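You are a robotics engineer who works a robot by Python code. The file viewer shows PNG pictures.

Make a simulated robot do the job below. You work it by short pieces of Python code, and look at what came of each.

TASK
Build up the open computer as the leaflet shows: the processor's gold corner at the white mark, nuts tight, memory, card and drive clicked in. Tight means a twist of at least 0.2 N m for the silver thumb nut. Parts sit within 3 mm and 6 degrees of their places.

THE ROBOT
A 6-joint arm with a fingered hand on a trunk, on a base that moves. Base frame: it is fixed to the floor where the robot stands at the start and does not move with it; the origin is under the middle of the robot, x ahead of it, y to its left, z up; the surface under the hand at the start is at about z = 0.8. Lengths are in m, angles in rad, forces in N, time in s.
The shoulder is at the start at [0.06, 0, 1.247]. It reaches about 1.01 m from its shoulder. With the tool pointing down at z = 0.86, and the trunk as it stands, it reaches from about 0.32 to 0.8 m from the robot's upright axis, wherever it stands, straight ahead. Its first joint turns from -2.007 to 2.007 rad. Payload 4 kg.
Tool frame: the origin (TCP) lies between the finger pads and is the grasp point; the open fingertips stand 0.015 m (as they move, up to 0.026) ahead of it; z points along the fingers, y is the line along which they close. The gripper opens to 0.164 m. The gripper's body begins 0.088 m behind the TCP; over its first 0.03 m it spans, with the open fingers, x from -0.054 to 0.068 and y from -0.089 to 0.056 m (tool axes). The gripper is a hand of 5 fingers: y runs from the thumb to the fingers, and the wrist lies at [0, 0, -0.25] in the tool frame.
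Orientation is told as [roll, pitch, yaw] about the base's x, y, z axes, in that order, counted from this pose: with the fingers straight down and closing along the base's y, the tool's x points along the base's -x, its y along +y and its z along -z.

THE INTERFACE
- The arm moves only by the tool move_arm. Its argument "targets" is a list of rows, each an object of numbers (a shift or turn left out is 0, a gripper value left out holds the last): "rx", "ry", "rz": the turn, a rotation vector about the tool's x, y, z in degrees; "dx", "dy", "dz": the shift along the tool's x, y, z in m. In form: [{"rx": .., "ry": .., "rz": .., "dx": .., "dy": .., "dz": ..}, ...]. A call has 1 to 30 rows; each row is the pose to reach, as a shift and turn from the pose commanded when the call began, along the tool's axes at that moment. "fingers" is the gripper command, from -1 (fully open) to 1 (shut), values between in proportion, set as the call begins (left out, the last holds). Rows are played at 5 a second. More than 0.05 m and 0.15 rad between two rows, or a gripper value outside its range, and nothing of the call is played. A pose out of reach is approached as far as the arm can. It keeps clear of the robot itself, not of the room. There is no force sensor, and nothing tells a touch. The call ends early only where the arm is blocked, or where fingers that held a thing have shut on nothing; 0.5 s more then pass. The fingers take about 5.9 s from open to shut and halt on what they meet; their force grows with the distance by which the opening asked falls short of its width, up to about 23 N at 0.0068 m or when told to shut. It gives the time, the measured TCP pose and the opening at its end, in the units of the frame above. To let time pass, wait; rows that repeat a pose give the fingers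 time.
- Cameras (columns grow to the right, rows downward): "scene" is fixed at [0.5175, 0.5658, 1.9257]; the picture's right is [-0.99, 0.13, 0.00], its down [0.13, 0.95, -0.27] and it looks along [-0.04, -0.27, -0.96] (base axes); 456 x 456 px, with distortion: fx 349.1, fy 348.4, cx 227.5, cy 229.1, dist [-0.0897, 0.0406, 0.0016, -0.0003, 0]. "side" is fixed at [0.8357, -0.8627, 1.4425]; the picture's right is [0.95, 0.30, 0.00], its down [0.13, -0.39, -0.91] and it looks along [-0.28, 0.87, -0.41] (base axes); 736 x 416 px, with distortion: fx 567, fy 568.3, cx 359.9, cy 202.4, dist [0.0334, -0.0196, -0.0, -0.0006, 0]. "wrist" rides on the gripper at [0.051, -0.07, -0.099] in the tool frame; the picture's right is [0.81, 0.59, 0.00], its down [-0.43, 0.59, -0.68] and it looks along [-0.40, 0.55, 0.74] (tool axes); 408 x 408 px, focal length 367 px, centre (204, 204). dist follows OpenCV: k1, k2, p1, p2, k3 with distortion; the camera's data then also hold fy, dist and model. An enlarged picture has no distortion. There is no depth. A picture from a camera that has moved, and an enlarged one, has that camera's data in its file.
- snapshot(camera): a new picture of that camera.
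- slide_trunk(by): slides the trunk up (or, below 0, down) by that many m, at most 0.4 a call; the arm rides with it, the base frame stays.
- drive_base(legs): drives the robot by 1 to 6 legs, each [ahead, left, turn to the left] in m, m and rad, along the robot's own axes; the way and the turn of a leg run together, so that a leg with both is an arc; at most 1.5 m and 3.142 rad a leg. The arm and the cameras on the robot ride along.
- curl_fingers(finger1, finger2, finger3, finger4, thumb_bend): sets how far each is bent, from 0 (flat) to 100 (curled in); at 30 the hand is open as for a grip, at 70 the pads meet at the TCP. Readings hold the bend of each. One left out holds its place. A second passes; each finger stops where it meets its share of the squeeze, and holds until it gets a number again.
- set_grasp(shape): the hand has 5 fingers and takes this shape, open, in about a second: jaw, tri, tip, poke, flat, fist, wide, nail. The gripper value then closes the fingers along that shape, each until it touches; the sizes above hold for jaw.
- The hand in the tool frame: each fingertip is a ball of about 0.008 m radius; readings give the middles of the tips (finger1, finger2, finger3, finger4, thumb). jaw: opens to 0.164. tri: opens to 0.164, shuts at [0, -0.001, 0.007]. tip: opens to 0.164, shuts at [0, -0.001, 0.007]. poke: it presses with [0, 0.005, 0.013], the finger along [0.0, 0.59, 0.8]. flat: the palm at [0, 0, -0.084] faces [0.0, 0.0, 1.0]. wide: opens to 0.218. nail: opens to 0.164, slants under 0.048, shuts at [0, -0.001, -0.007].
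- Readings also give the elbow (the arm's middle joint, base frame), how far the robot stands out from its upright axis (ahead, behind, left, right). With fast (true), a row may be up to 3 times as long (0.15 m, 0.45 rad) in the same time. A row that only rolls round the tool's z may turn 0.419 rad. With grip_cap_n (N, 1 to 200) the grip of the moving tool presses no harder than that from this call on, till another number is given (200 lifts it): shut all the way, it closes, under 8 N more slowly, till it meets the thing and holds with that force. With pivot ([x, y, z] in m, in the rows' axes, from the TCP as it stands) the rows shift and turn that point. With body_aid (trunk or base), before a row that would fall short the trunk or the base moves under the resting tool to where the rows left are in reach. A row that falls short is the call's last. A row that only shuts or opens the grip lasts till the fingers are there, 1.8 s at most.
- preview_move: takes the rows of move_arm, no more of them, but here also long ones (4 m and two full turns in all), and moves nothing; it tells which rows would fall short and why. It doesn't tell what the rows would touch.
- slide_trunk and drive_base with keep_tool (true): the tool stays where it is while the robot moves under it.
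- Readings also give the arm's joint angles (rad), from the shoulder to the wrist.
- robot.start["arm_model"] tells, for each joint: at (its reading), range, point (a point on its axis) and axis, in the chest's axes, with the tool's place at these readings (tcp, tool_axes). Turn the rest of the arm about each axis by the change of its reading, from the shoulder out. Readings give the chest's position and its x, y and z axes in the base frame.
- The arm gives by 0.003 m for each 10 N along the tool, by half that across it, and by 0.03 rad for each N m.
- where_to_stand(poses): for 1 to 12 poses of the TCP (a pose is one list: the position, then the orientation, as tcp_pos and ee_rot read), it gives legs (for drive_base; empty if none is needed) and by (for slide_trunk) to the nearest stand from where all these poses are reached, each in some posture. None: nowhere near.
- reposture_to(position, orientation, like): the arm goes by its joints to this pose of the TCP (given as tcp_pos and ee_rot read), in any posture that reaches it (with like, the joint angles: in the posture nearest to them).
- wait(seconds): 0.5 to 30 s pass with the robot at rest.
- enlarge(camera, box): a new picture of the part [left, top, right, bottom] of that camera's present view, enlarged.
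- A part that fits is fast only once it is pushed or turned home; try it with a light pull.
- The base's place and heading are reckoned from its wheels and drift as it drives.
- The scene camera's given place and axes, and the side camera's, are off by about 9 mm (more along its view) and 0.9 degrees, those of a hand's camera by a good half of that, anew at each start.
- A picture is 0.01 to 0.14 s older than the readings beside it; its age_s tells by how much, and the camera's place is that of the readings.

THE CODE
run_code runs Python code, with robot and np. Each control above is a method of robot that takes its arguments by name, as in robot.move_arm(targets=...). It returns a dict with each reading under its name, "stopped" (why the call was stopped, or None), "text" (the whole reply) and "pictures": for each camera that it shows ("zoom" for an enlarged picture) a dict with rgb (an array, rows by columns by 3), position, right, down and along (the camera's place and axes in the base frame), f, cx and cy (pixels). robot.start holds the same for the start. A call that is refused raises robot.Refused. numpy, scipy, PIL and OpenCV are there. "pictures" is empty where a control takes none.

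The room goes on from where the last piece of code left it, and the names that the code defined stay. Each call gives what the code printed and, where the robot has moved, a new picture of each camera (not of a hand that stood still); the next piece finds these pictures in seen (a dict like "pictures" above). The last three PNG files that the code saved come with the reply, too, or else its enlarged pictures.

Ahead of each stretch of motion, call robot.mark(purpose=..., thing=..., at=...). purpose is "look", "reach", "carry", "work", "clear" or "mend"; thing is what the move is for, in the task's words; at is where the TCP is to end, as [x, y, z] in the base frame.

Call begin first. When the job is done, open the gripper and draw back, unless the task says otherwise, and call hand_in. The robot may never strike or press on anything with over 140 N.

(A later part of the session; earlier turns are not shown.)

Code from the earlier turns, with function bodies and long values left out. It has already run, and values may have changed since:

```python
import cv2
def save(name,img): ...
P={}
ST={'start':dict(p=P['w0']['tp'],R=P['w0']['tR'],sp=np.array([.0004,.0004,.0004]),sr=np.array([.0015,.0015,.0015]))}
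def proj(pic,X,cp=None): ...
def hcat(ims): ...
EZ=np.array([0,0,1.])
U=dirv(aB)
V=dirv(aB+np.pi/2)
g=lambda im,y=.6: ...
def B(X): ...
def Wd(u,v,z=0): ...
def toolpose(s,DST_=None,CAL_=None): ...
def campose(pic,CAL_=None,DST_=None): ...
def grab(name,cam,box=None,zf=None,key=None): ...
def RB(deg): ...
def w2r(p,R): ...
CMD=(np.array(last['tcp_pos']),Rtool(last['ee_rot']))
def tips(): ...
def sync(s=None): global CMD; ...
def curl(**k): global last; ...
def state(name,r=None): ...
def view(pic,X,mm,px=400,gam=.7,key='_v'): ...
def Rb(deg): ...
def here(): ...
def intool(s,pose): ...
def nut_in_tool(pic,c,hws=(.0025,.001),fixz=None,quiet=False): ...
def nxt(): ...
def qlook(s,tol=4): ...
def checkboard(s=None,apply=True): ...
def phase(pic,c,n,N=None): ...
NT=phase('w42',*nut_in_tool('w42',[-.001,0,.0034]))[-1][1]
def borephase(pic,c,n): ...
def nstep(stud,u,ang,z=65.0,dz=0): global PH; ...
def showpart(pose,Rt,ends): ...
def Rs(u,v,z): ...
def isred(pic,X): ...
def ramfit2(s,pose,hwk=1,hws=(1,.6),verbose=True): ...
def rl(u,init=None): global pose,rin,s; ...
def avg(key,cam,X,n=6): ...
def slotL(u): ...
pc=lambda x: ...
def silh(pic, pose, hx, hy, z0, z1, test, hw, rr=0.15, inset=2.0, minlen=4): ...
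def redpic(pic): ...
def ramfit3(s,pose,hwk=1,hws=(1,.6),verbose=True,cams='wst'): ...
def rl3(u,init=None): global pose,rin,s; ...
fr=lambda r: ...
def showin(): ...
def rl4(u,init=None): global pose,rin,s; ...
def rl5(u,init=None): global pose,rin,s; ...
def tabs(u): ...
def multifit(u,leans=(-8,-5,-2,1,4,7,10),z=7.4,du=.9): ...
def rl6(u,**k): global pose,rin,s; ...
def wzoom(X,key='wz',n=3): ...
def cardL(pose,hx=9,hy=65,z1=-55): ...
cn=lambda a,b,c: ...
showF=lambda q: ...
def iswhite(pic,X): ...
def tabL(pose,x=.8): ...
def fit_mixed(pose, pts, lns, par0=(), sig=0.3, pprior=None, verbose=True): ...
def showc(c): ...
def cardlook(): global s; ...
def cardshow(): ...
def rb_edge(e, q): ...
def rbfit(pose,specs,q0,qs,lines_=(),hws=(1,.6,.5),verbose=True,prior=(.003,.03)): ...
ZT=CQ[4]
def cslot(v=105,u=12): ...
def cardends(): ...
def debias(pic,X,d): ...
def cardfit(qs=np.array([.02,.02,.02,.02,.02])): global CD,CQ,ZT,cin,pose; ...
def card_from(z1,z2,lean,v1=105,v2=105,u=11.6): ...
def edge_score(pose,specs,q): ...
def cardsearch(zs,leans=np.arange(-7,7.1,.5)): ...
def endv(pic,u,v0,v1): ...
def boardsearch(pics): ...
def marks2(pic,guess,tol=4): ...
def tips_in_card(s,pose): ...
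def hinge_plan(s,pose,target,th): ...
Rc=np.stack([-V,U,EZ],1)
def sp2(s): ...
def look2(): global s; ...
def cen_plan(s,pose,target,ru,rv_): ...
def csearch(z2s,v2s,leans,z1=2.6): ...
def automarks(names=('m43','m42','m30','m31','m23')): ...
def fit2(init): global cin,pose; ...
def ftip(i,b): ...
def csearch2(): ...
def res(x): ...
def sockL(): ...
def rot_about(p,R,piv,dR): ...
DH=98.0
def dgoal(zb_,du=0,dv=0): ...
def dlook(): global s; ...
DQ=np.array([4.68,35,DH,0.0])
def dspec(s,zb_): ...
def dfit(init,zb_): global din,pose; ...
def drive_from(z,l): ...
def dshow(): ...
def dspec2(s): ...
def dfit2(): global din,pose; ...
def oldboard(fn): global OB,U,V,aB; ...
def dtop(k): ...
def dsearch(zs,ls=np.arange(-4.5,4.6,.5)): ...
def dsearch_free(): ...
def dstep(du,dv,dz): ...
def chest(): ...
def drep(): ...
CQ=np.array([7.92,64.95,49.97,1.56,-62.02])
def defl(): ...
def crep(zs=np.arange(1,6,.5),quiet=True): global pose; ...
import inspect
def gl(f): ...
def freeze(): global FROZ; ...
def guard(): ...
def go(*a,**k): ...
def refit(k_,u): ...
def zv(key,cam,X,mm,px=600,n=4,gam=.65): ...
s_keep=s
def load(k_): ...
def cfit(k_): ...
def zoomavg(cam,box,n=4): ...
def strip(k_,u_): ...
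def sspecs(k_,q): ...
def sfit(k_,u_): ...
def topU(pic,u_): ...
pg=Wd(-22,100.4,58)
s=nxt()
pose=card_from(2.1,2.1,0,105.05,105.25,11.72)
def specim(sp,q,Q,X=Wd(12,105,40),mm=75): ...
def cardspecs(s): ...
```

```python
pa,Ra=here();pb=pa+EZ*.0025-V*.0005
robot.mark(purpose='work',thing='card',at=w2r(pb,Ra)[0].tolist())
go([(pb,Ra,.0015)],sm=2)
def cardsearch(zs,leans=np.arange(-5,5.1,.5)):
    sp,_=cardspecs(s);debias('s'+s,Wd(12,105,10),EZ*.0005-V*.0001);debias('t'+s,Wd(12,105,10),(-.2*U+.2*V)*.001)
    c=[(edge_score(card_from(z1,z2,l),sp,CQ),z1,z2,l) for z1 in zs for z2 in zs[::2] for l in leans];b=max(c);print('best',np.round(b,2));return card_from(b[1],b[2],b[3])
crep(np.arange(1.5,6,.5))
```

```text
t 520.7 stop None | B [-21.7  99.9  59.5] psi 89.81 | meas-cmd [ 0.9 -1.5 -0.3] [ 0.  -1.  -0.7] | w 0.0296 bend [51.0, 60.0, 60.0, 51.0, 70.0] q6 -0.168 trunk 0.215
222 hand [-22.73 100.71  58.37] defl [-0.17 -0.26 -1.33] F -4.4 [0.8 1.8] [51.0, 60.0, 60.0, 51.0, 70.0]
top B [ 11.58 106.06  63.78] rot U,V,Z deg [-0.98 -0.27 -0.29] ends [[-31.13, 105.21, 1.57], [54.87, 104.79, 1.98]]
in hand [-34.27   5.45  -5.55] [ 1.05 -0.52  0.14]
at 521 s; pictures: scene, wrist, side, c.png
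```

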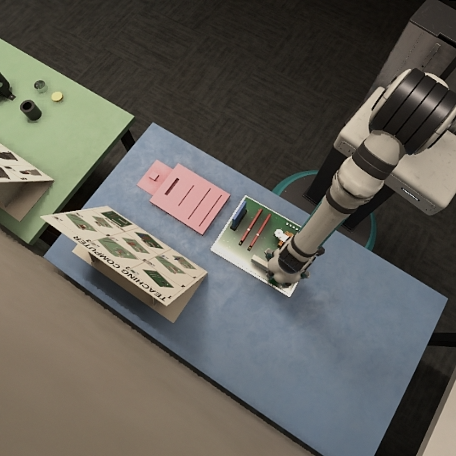

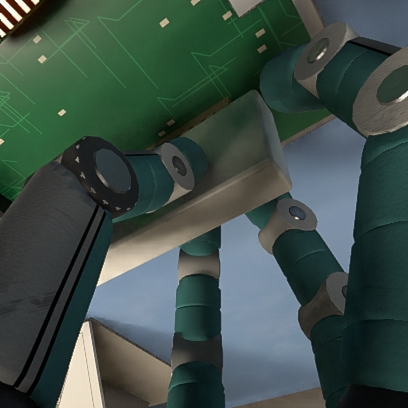

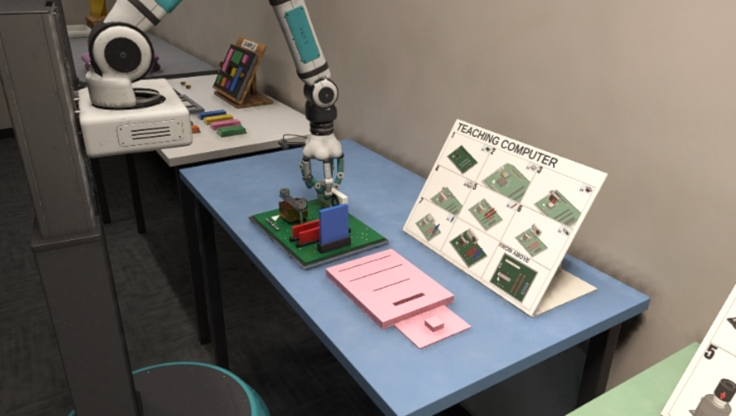

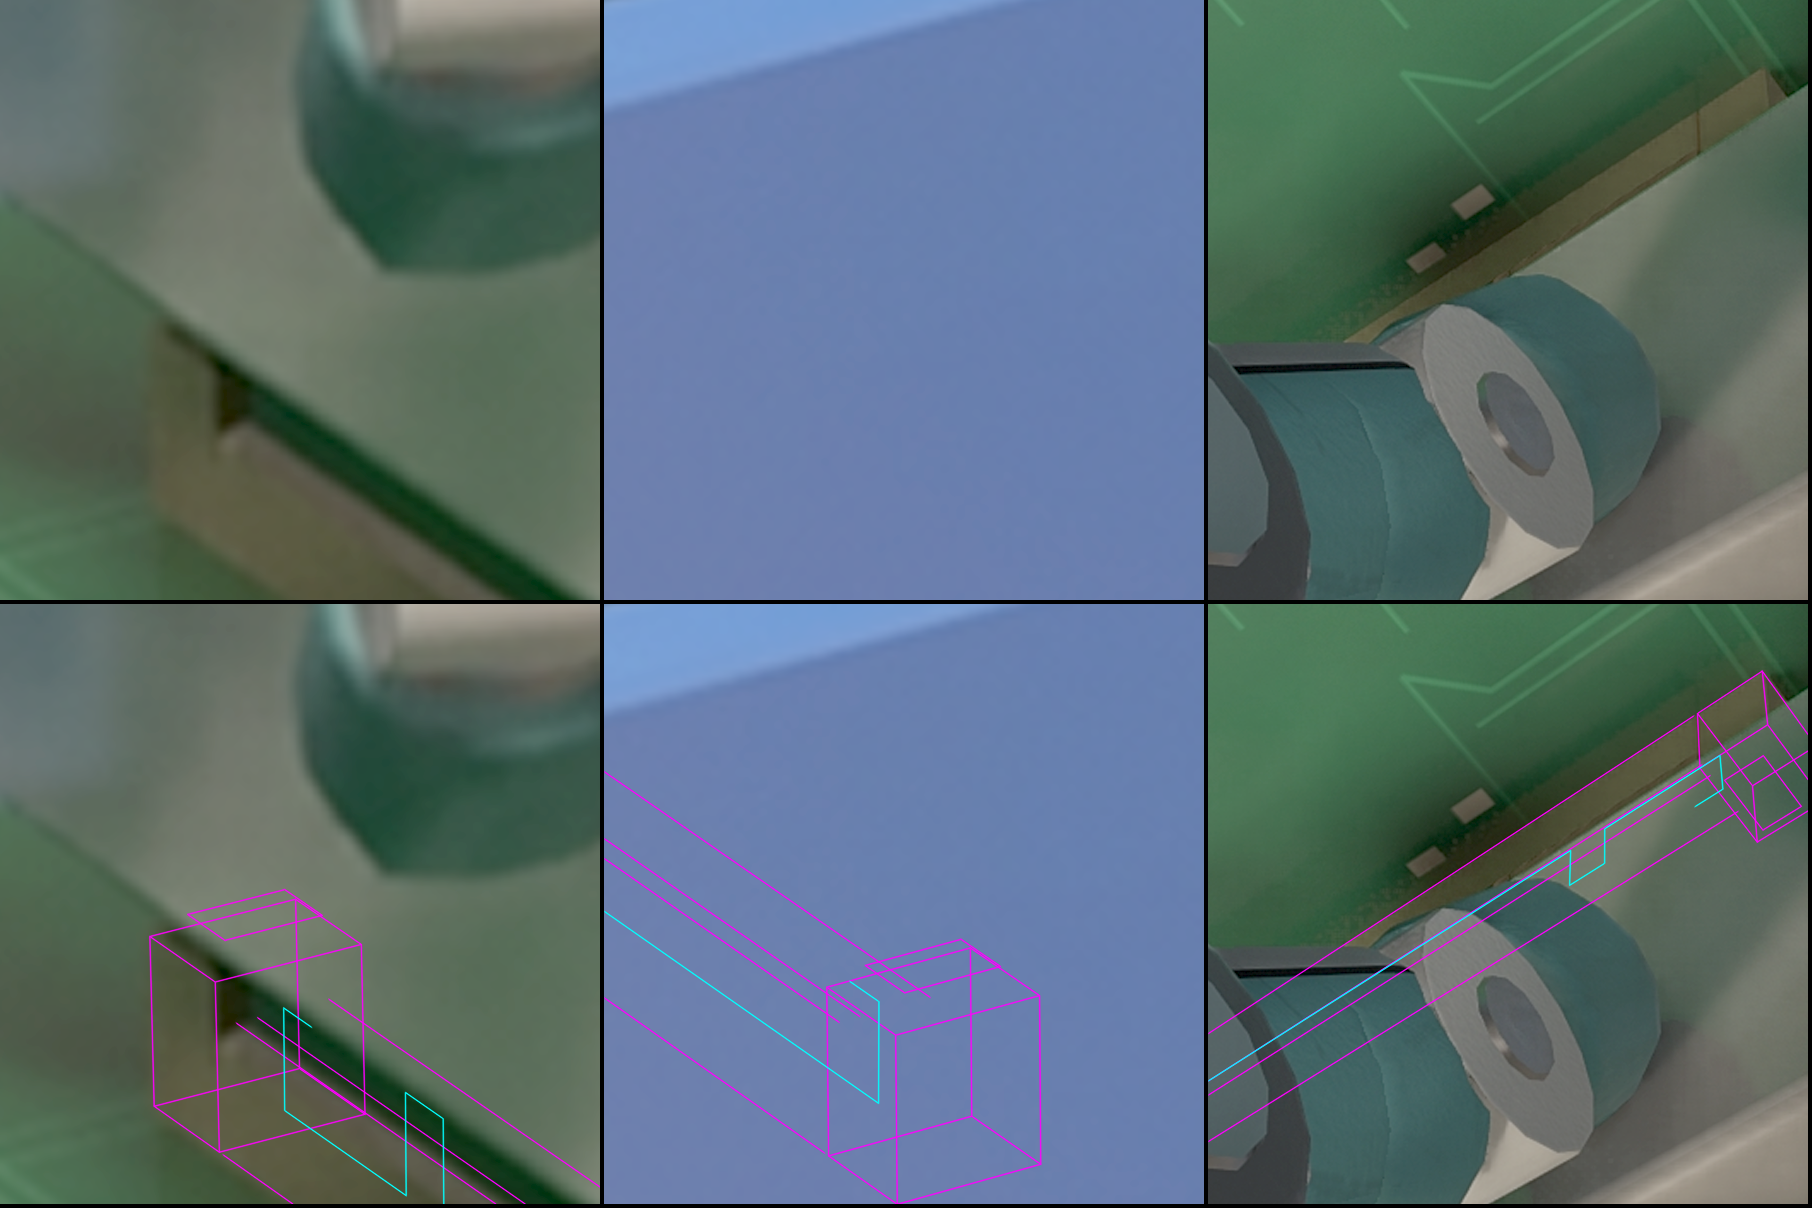

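```python
pa,Ra=here();pb=pa+EZ*.0025
robot.mark(purpose='work',thing='card',at=w2r(pb,Ra)[0].tolist())
go([(pb,Ra,.0015)],sm=2)
crep(np.arange(1.5,6,.5))
```

```text
t 521.6 stop None | B [-22.6 101.3  60.1] psi 89.81 | meas-cmd [ 0.1  0.5 -0.8] [-1.2 -1.4 -0.6] | w 0.0296 bend [51.0, 60.0, 60.0, 51.0, 70.0] q6 -0.166 trunk 0.215
223 hand [-22.67 100.61  59.92] defl [-0.09 -0.36 -2.29] F -7.5 [0.8 1.9] [51.0, 60.0, 60.0, 51.0, 70.0]
top B [ 11.6  105.93  63.8 ] rot U,V,Z deg [-0.83 -0.3  -0.27] ends [[-31.08, 105.23, 1.56], [54.91, 104.83, 2.01]]
in hand [-34.23   5.4   -4.03] [ 0.76 -0.55  0.12]
at 522 s; pictures: scene, wrist, side, c.png
```

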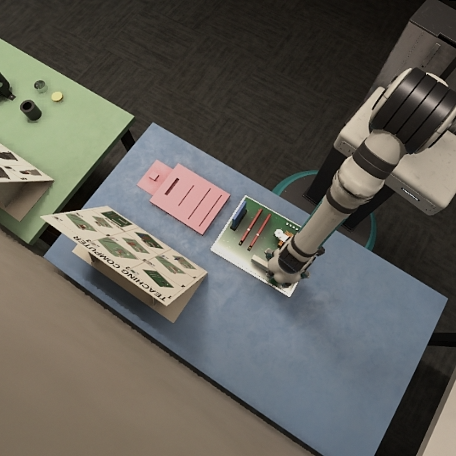

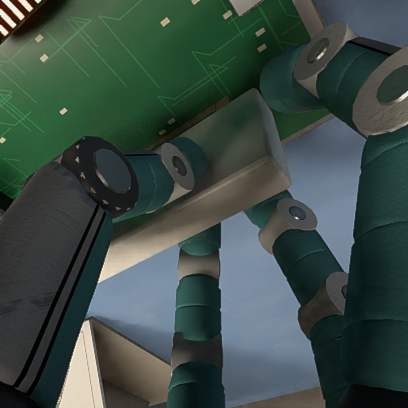

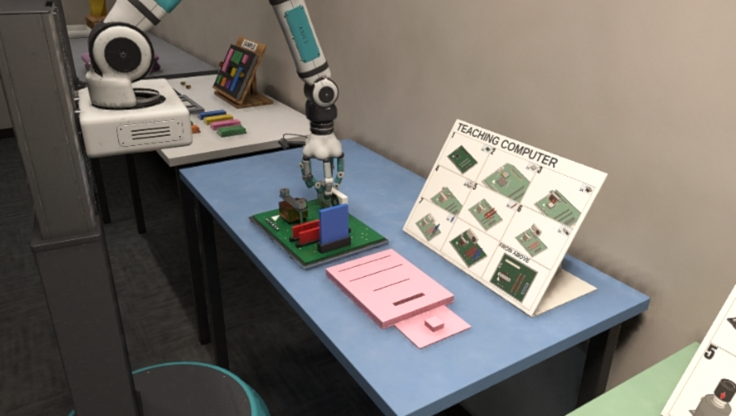

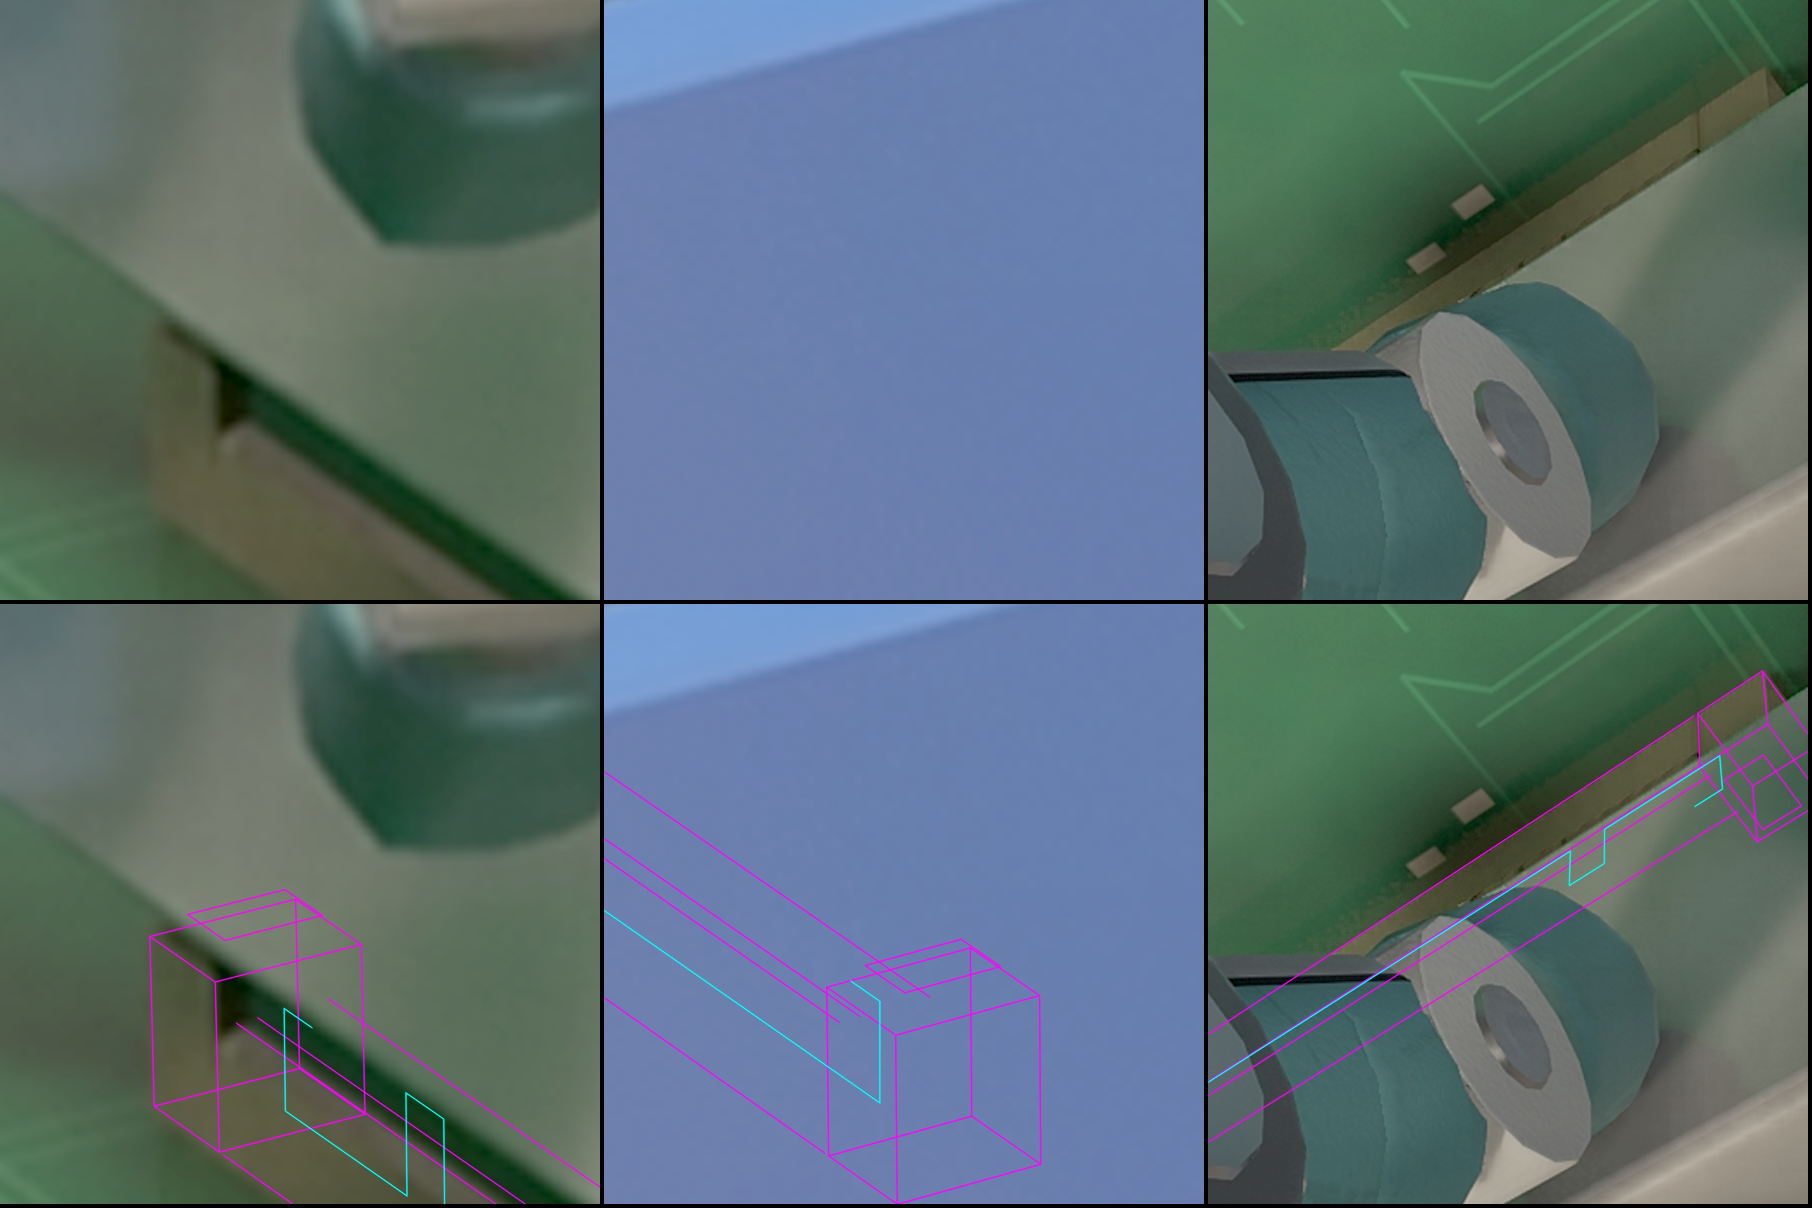

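```python
robot.mark(purpose='clear',thing='card',at=CMD[0].tolist())
curl(finger2=58,finger3=58,thumb_bend=65.5)
crep(np.arange(1.5,4,.5));tips()
```

```text
t 522.9 stop None | B [-22.8 101.5  60.8] psi 89.81 | meas-cmd [-0.1  0.9  0.9] [ 1.2 -1.5 -0.8] | w 0.0294 bend [51.0, 53.0, 53.0, 51.0, 65.0] q6 -0.166 trunk 0.215
tips [[44.8, -13.7, 5.6], [24.5, 31.8, 11.3], [-22.8, 32.0, 11.2], [-44.1, -13.5, 6.6], [-0.2, -19.2, 6.7]]
224 hand [-22.86 101.1   61.36] defl [-0.29  0.13 -0.85] F -2.8 [0.5 1.7] [51.0, 53.0, 53.0, 51.0, 65.0]
top B [ 11.58 106.03  63.71] rot U,V,Z deg [-0.91 -0.37 -0.31] ends [[-31.02, 105.27, 1.42], [54.98, 104.81, 1.98]]
in hand [-34.42   5.04  -2.48] [ 0.9  -0.57  0.13]
tips [[44.8, -13.7, 5.6], [24.5, 31.8, 11.3], [-22.8, 32.0, 11.2], [-44.1, -13.5, 6.6], [-0.2, -19.2, 6.7]]
at 523 s; pictures: scene, wrist, side, c.png
```

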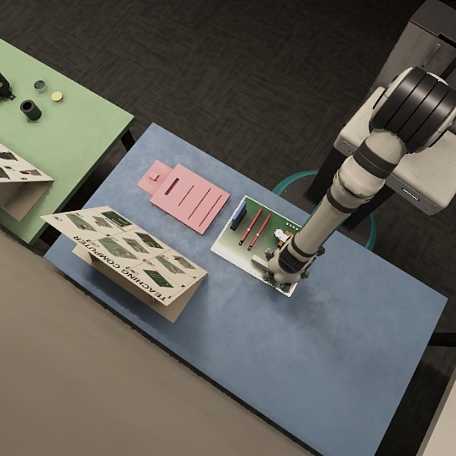

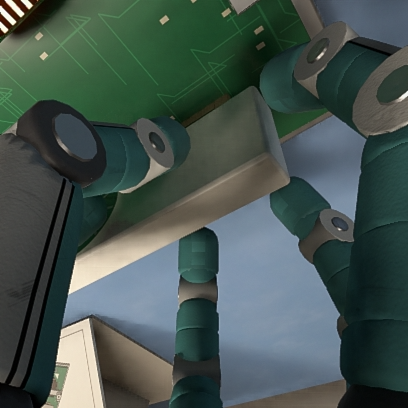

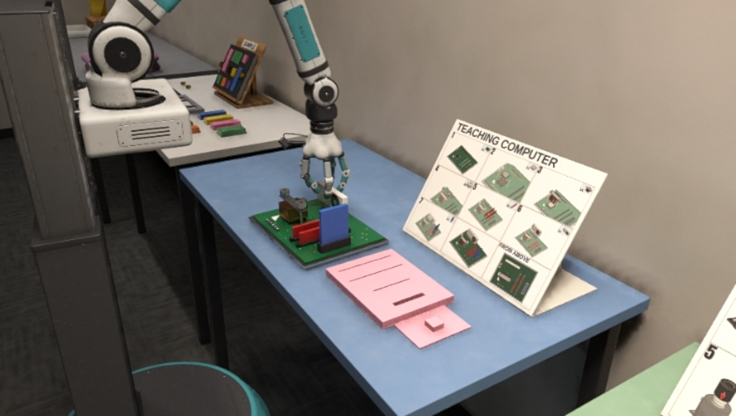

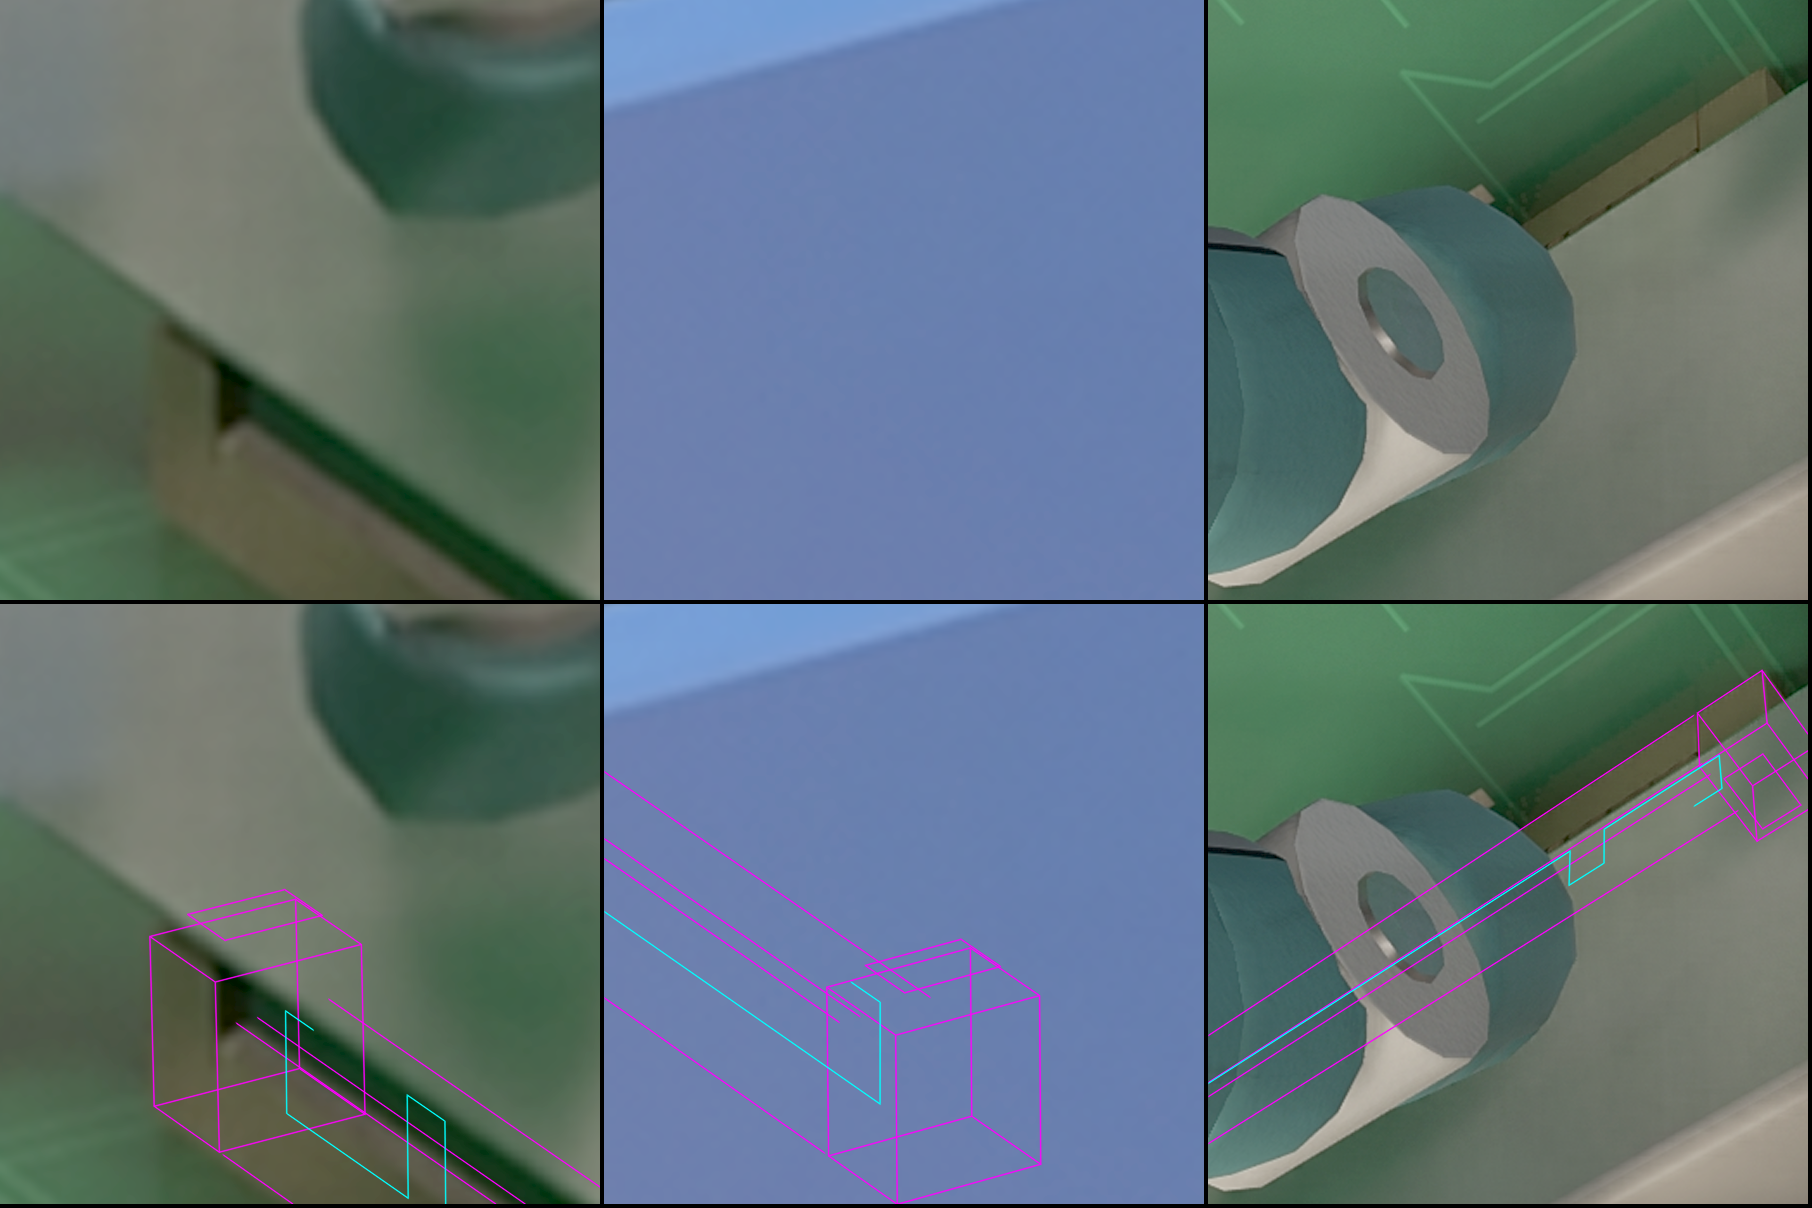

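```python
pa,Ra=here();pe=Wd(-45,20,200)
robot.mark(purpose='clear',thing='card',at=w2r(pe,Ra)[0].tolist())
go([(pa+EZ*.036,Ra,.012)])
go([(Wd(-26,90,135),Ra,.02),(pe,Ra,.014)],fingers=-1)
s=nxt();state(s);tips();checkboard(apply=False)
avg('tB','scene',Wd(118,10,20),4)
r_=topU('tB',102.3)+topU('tB',134.9);print('stick tops off centre',np.round(np.array(r_[:2])-r_[2],2),np.round(np.array(r_[3:5])-r_[5],2))
avg('sD','side',Wd(182,10,55),4);avg('tD','scene',Wd(182,10,55),4)
sp=[('sD',(-1,-1,(-74,-40)),3),('sD',(-1,-1,(-38,-4)),3),('sD',(1,1,(-74,-40)),3),('sD',(1,1,(-38,-4)),3),('sD',(-1,(-30,30),1),3),('sD',((-4,4),1,1),3),('tD',(1,1,(-60,-10)),3),('tD',(1,(-30,33),1),3),('tD',((-4,4),-1,1),3)]
q_,_=rbfit(drive_from(3.5,0),sp,DQ,np.array([.05,.03,.02,.001]));showpart(q_,Rb(0),[(0,-35,-DH),(0,35,-DH)])
avg('sC','side',Wd(12,105,35),4);avg('tC','scene',Wd(12,105,35),4);debias('sC',Wd(12,105,10),EZ*.0005-V*.0001);debias('tC',Wd(12,105,10),(-.2*U+.2*V)*.001)
sp=[('sC',(1,(-61,-25),-1),4),('sC',(1,(-22,0),-1),4),('sC',(-1,1,(-16,-4)),4),('sC',(-1,(0,61),1),4),('sC',(-1,(-61,0),1),4),('sC',((-5.5,5.5),-1,1),4),('sC',(1,-1,(-45,-3)),4),('tC',((-5.5,5.5),1,1),3),('tC',((-5.5,5.5),-1,1),3),('tC',(1,(-60,20),1),3),('tC',(-1,(-60,60),-1),3)]
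q_,_=rbfit(card_from(2.1,2.1,0),sp,CQ,np.full(5,.005));showpart(q_,Rc,[(0,-43,ZT),(0,43,ZT)])
save('a.png',hcat([cv2.resize(g(P['sb']['rgb'],.75),None,fx=1.5,fy=1.5,interpolation=cv2.INTER_CUBIC),cv2.resize(g(P['tb']['rgb'],.85),None,fx=1.3,fy=1.3,interpolation=cv2.INTER_CUBIC)]))
```

```text
t 524.4 stop None | B [-21.1  99.7  98.4] psi 89.81 | meas-cmd [ 1.7 -1.4  1.1] [ 0.1 -0.5 -0.1] | w 0.0294 bend [51.0, 57.0, 57.0, 51.0, 65.0] q6 -0.168 trunk 0.215
t 527.1 stop None | B [-43.7  17.1 201.7] psi 89.81 | meas-cmd [ 1.4 -2.9  1.7] [ 2.1 -0.5 -0.1] | w 0.1636 bend [29.0, 30.0, 30.0, 29.0, 30.0] q6 -0.138 trunk 0.215
tips [[85.4, -27.4, 5.8], [53.0, 73.1, 6.1], [-53.4, 72.8, 6.7], [-86.1, -27.3, 6.2], [0.3, -89.8, 7.1]]
['tb', 'sb'] 40 shift U,V mm, turn mrad [-0.01 -0.04  0.28] inl 0.99
board since start [-2.38 -8.78] 1.85
stick tops off centre [-1.75 -1.7 ] [-1.  -1.1]
res [('sD', 0.07), ('sD', 0.06), ('sD', 0.08), ('sD', -0.01), ('sD', 0.09), ('sD', -0.25), ('tD', -0.15), ('tD', 0.11), ('tD', -0.75)] dims [ 4.85 34.99 98.   -0.  ]
top B [182.15   9.94 101.74] rot U,V,Z deg [-0.16 -0.03  0.17] ends [[182.3, -25.34, 3.84], [182.09, 44.66, 3.64]]
res [('sC', -0.21), ('sC', -0.21), ('sC', -0.05), ('sC', -0.04), ('sC', -0.14), ('sC', -0.18), ('sC', -0.02), ('tC', -0.43), ('tC', -0.28), ('tC', -0.08), ('tC', -0.14)] dims [  7.91  64.91  49.97   1.57 -62.02]
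top B [ 12.07 105.36  64.  ] rot U,V,Z deg [-0.38  0.04 -0.06] ends [[-30.98, 104.99, 2.02], [55.02, 104.9, 1.95]]
at 527 s; pictures: scene, wrist, side, a.png
```

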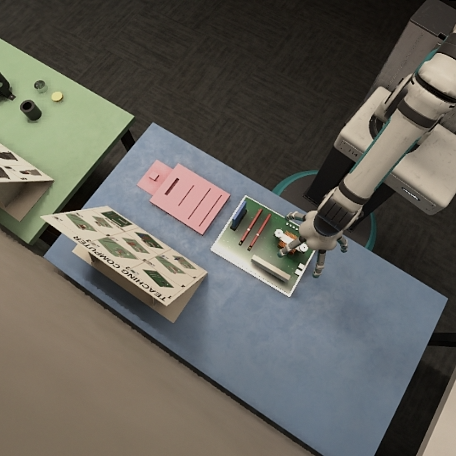

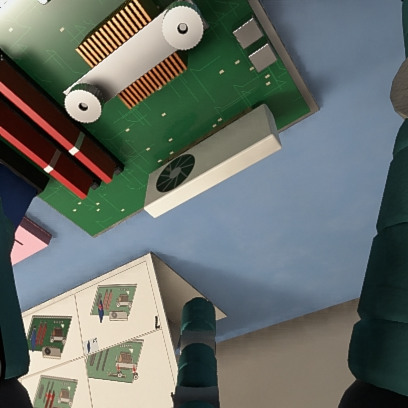

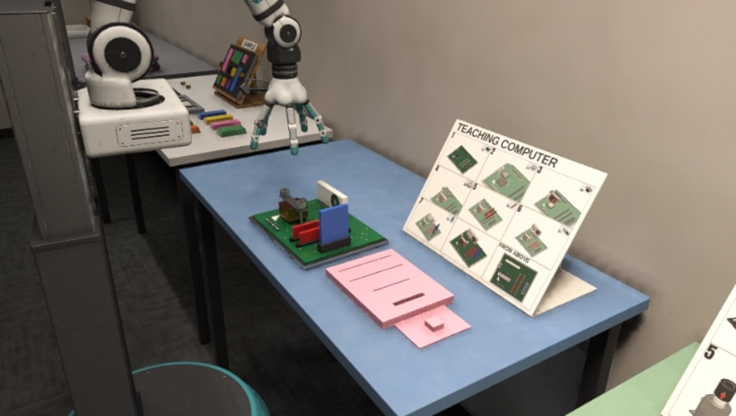

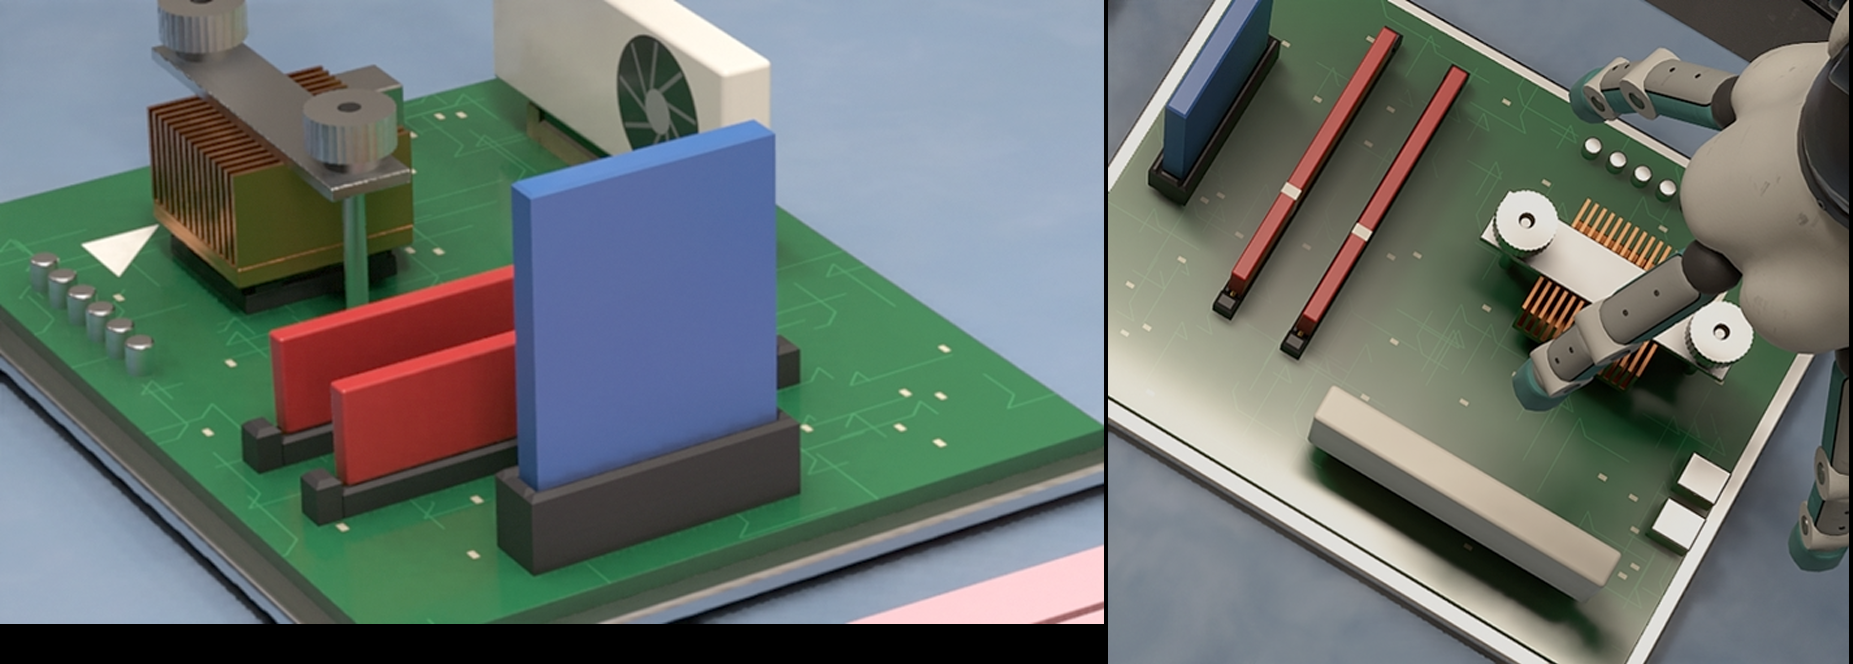

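```python
s=nxt();qlook(s)
def boardphase(k_,u_,pic=None):
    pic=pic or 'w'+k_
    c,n=nut_in_tool(pic,intool(k_,(Wd(u_,0,65.3),np.eye(3)))[0],quiet=True);ph,amp=phase(pic,c,n,NT)
    p_,R_=toolpose(k_);d=R_@np.array([np.cos(np.radians(ph)),np.sin(np.radians(ph)),0])
    print(k_,u_,'centre',np.round(B(p_+R_@c),2),'knurl deg %.2f'%(np.degrees(np.arctan2(d@V,d@U))%10),'amp',amp)
for k_,u_ in (('88',44),('89',44),('95',-44),('96',-44)):
    try: oldboard(lambda:boardphase(k_,u_))
    except Exception as ex: print(k_,ex)
boardphase('217',44)
ims=[]
for u_ in (44,-44):
    c_=proj('w'+s,Wd(u_,0,65.3))/3
    grab(s,'wrist',[c_[0]-34,max(c_[1]-34,0),c_[0]+34,max(c_[1]-34,0)+68],zf=6,key='wN');boardphase(s,u_,'wN');boardphase(s,u_);ims.append(P['wN']['rgb'].copy())
avg('sN','side',Wd(0,0,45),4)
save('a.png',hcat(ims+[g(P['sN']['rgb'],.7)]))
```

```text
226 true B [-44.75  18.22 201.78] psi 89.86 tilt [-2.9  3.4] | true-TC [-0.28 -0.92  3.09] [ 1.2  4.1 -1. ]
88 44 centre [43.67 -0.19 65.52] knurl deg 2.39 amp 0.045
89 44 centre [43.62 -0.11 65.74] knurl deg 2.92 amp 0.075
95 -44 centre [-43.87   0.22  64.36] knurl deg 7.27 amp 0.046
96 -44 centre [-44.45   0.06  65.3 ] knurl deg 8.70 amp 0.073
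217 44 centre [42.45  0.12 67.38] knurl deg 6.33 amp 0.073
226 44 centre [43.25 -0.12 66.11] knurl deg 6.24 amp 0.073
226 44 centre [43.06 -0.19 66.45] knurl deg 6.22 amp 0.07
226 -44 centre [-44.35   0.    65.51] knurl deg 0.77 amp 0.075
226 -44 centre [-44.4   -0.04  65.68] knurl deg 0.85 amp 0.072
at 527 s; pictures: a.png
```

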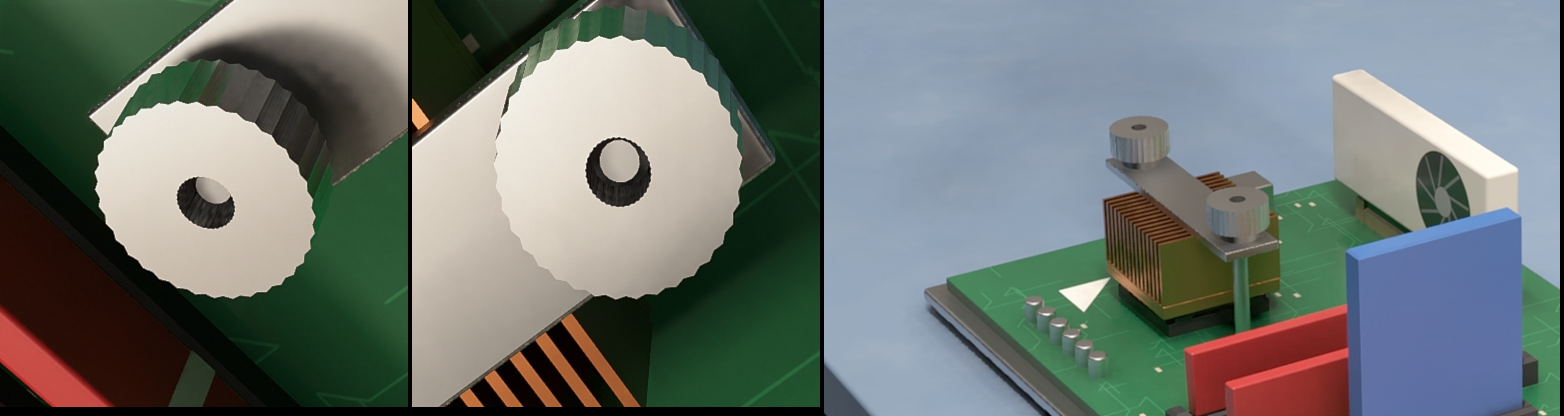

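```python
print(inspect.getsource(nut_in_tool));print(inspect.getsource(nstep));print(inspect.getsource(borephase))
def bp(k_,u_):
    pic='w'+k_;X=Wd(u_,0,65.3);o,R_=campose(pic)
    if (X-o)@R_[:,2]<.02: return
    c=proj(pic,X);H_=P[pic]['rgb'].shape[0]
    if not(40<c[0]<H_-40 and 40<c[1]<H_-40): return
    try: boardphase(k_,u_)
    except Exception as ex: pass
for u_ in (44,-44):
    for k_ in range(76,227):
        if 'w%d'%k_ in P and str(k_) in ST: (oldboard(lambda:bp(str(k_),u_)) if k_<=163 else bp(str(k_),u_))
```

```text
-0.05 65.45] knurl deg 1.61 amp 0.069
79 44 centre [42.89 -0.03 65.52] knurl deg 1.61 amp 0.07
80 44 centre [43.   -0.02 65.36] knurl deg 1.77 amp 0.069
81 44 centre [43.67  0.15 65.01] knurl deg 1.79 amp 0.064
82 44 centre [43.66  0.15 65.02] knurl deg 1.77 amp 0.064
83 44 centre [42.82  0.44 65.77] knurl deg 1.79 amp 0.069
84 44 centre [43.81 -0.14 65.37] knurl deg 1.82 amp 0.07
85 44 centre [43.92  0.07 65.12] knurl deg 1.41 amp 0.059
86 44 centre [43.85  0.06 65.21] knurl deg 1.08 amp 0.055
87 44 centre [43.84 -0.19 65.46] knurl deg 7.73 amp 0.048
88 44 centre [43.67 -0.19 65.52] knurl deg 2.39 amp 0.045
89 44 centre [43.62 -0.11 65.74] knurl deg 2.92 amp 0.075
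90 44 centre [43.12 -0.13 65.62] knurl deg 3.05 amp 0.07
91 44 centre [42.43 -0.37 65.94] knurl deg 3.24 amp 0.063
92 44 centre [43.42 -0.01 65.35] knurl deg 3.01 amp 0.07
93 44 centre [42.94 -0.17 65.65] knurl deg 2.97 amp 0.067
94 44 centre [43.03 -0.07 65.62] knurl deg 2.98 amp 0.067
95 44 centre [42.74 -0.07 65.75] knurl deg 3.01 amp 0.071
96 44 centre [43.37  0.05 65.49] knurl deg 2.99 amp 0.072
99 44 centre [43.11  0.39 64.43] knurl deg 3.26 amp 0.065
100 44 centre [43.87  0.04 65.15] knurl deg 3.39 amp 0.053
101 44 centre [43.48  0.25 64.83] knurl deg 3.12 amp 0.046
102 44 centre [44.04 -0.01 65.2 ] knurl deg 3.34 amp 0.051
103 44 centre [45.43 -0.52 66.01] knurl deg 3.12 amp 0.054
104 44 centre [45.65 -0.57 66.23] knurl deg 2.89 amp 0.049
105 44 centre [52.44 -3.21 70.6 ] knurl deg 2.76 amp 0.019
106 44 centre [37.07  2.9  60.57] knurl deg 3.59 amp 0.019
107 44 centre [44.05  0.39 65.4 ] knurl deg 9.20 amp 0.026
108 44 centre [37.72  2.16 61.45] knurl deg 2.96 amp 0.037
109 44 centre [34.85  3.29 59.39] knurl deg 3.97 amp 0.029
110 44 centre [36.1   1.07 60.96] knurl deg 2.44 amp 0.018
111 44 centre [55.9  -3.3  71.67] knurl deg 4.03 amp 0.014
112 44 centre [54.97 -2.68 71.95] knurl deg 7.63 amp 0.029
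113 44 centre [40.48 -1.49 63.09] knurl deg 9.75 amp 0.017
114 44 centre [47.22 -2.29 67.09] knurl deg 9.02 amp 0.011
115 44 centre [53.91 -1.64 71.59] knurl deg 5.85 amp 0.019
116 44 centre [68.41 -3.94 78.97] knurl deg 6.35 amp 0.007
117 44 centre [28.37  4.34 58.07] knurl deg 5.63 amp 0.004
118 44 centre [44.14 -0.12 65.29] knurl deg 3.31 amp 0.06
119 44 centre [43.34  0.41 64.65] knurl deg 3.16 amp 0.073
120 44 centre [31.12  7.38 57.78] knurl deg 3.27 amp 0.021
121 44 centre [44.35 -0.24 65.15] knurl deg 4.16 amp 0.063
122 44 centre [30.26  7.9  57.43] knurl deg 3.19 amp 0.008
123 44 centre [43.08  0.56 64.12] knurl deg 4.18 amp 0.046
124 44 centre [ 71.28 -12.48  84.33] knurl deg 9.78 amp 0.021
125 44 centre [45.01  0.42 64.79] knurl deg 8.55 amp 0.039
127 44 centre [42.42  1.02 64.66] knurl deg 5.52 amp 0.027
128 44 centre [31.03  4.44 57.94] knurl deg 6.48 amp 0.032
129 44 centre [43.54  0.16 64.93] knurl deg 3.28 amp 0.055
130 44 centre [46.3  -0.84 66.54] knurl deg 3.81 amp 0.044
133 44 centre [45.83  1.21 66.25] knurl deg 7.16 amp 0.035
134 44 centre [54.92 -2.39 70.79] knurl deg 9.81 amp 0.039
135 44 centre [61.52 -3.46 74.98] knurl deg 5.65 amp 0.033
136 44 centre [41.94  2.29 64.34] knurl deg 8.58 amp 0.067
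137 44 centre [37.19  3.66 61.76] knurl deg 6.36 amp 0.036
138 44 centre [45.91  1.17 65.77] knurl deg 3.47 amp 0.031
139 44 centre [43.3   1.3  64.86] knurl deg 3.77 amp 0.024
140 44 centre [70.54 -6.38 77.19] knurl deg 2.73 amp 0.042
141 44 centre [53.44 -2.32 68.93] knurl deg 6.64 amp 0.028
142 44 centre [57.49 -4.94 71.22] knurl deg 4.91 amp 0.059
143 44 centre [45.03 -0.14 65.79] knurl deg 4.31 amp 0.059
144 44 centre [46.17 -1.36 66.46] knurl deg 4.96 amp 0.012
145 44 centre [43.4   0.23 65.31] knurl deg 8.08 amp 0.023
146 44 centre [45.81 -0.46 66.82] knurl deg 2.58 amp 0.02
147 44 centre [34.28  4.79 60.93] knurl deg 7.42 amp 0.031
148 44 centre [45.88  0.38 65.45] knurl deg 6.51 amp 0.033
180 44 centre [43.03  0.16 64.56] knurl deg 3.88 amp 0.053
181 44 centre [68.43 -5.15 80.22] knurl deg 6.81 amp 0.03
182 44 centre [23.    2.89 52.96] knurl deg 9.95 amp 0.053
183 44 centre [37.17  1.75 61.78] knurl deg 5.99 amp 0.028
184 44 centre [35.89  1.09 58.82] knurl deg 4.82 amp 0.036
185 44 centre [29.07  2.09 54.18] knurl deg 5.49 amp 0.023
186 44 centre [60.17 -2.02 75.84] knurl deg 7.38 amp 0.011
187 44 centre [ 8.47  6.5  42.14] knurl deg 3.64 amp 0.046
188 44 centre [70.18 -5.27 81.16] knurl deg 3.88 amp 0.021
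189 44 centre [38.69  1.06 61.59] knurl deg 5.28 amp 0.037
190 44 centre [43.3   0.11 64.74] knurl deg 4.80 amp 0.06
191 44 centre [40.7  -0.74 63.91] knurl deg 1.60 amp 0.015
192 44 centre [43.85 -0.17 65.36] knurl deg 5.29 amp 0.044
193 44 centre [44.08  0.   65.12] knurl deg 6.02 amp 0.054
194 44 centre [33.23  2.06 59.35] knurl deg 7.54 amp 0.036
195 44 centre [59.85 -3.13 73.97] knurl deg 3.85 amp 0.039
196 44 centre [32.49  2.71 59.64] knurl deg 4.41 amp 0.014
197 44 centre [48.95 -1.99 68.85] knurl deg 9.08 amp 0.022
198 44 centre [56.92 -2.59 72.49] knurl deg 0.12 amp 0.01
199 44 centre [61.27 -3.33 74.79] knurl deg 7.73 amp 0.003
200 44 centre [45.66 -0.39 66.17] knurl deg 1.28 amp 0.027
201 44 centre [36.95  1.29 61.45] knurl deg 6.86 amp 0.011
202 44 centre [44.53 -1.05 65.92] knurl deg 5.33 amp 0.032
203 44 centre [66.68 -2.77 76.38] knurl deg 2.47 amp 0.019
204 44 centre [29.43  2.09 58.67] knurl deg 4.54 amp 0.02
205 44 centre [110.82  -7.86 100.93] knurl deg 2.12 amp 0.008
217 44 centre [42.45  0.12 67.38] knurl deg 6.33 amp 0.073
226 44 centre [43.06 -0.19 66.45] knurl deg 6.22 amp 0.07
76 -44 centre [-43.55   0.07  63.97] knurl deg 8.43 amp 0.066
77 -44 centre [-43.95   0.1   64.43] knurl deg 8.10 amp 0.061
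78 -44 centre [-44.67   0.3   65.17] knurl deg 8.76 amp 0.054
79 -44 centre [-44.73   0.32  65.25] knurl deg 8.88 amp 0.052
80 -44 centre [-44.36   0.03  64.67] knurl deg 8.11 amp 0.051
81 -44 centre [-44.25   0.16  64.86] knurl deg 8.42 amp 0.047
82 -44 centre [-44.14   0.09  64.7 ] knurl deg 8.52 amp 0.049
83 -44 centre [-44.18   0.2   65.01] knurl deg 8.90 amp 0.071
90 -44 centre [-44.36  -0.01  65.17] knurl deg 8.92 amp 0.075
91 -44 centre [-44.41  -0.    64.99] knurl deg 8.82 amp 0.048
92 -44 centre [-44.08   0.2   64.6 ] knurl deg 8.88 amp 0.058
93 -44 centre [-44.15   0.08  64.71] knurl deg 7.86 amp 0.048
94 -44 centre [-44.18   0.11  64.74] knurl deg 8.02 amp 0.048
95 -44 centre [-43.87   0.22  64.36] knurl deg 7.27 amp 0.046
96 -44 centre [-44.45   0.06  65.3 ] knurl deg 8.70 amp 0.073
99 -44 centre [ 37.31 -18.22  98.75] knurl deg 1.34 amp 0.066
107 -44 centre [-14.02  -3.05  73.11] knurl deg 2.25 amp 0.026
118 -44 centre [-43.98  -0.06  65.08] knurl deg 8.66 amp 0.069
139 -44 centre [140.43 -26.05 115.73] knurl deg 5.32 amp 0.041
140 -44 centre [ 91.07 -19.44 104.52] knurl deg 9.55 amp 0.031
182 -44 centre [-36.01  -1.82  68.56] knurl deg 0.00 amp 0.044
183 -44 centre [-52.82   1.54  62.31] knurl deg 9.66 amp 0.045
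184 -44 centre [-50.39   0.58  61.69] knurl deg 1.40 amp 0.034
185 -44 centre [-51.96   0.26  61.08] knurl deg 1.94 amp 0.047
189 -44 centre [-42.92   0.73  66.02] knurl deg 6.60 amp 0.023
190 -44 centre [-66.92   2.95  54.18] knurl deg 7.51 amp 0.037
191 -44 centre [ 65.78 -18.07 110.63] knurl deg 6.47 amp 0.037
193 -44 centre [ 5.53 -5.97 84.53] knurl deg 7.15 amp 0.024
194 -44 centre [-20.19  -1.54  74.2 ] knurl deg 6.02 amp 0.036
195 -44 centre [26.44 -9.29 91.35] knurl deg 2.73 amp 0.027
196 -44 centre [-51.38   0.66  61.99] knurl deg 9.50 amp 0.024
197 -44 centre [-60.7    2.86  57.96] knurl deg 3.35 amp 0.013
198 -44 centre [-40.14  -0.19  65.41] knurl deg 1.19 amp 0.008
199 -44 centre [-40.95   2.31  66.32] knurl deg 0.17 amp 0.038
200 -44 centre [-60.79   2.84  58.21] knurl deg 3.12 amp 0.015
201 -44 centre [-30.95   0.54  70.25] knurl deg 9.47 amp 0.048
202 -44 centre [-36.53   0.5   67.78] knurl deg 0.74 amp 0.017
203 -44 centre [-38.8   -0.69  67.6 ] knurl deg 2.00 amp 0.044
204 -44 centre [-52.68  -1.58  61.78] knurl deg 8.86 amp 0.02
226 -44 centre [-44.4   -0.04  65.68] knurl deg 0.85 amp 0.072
at 527 s; pictures: none, as the robot has not moved
```

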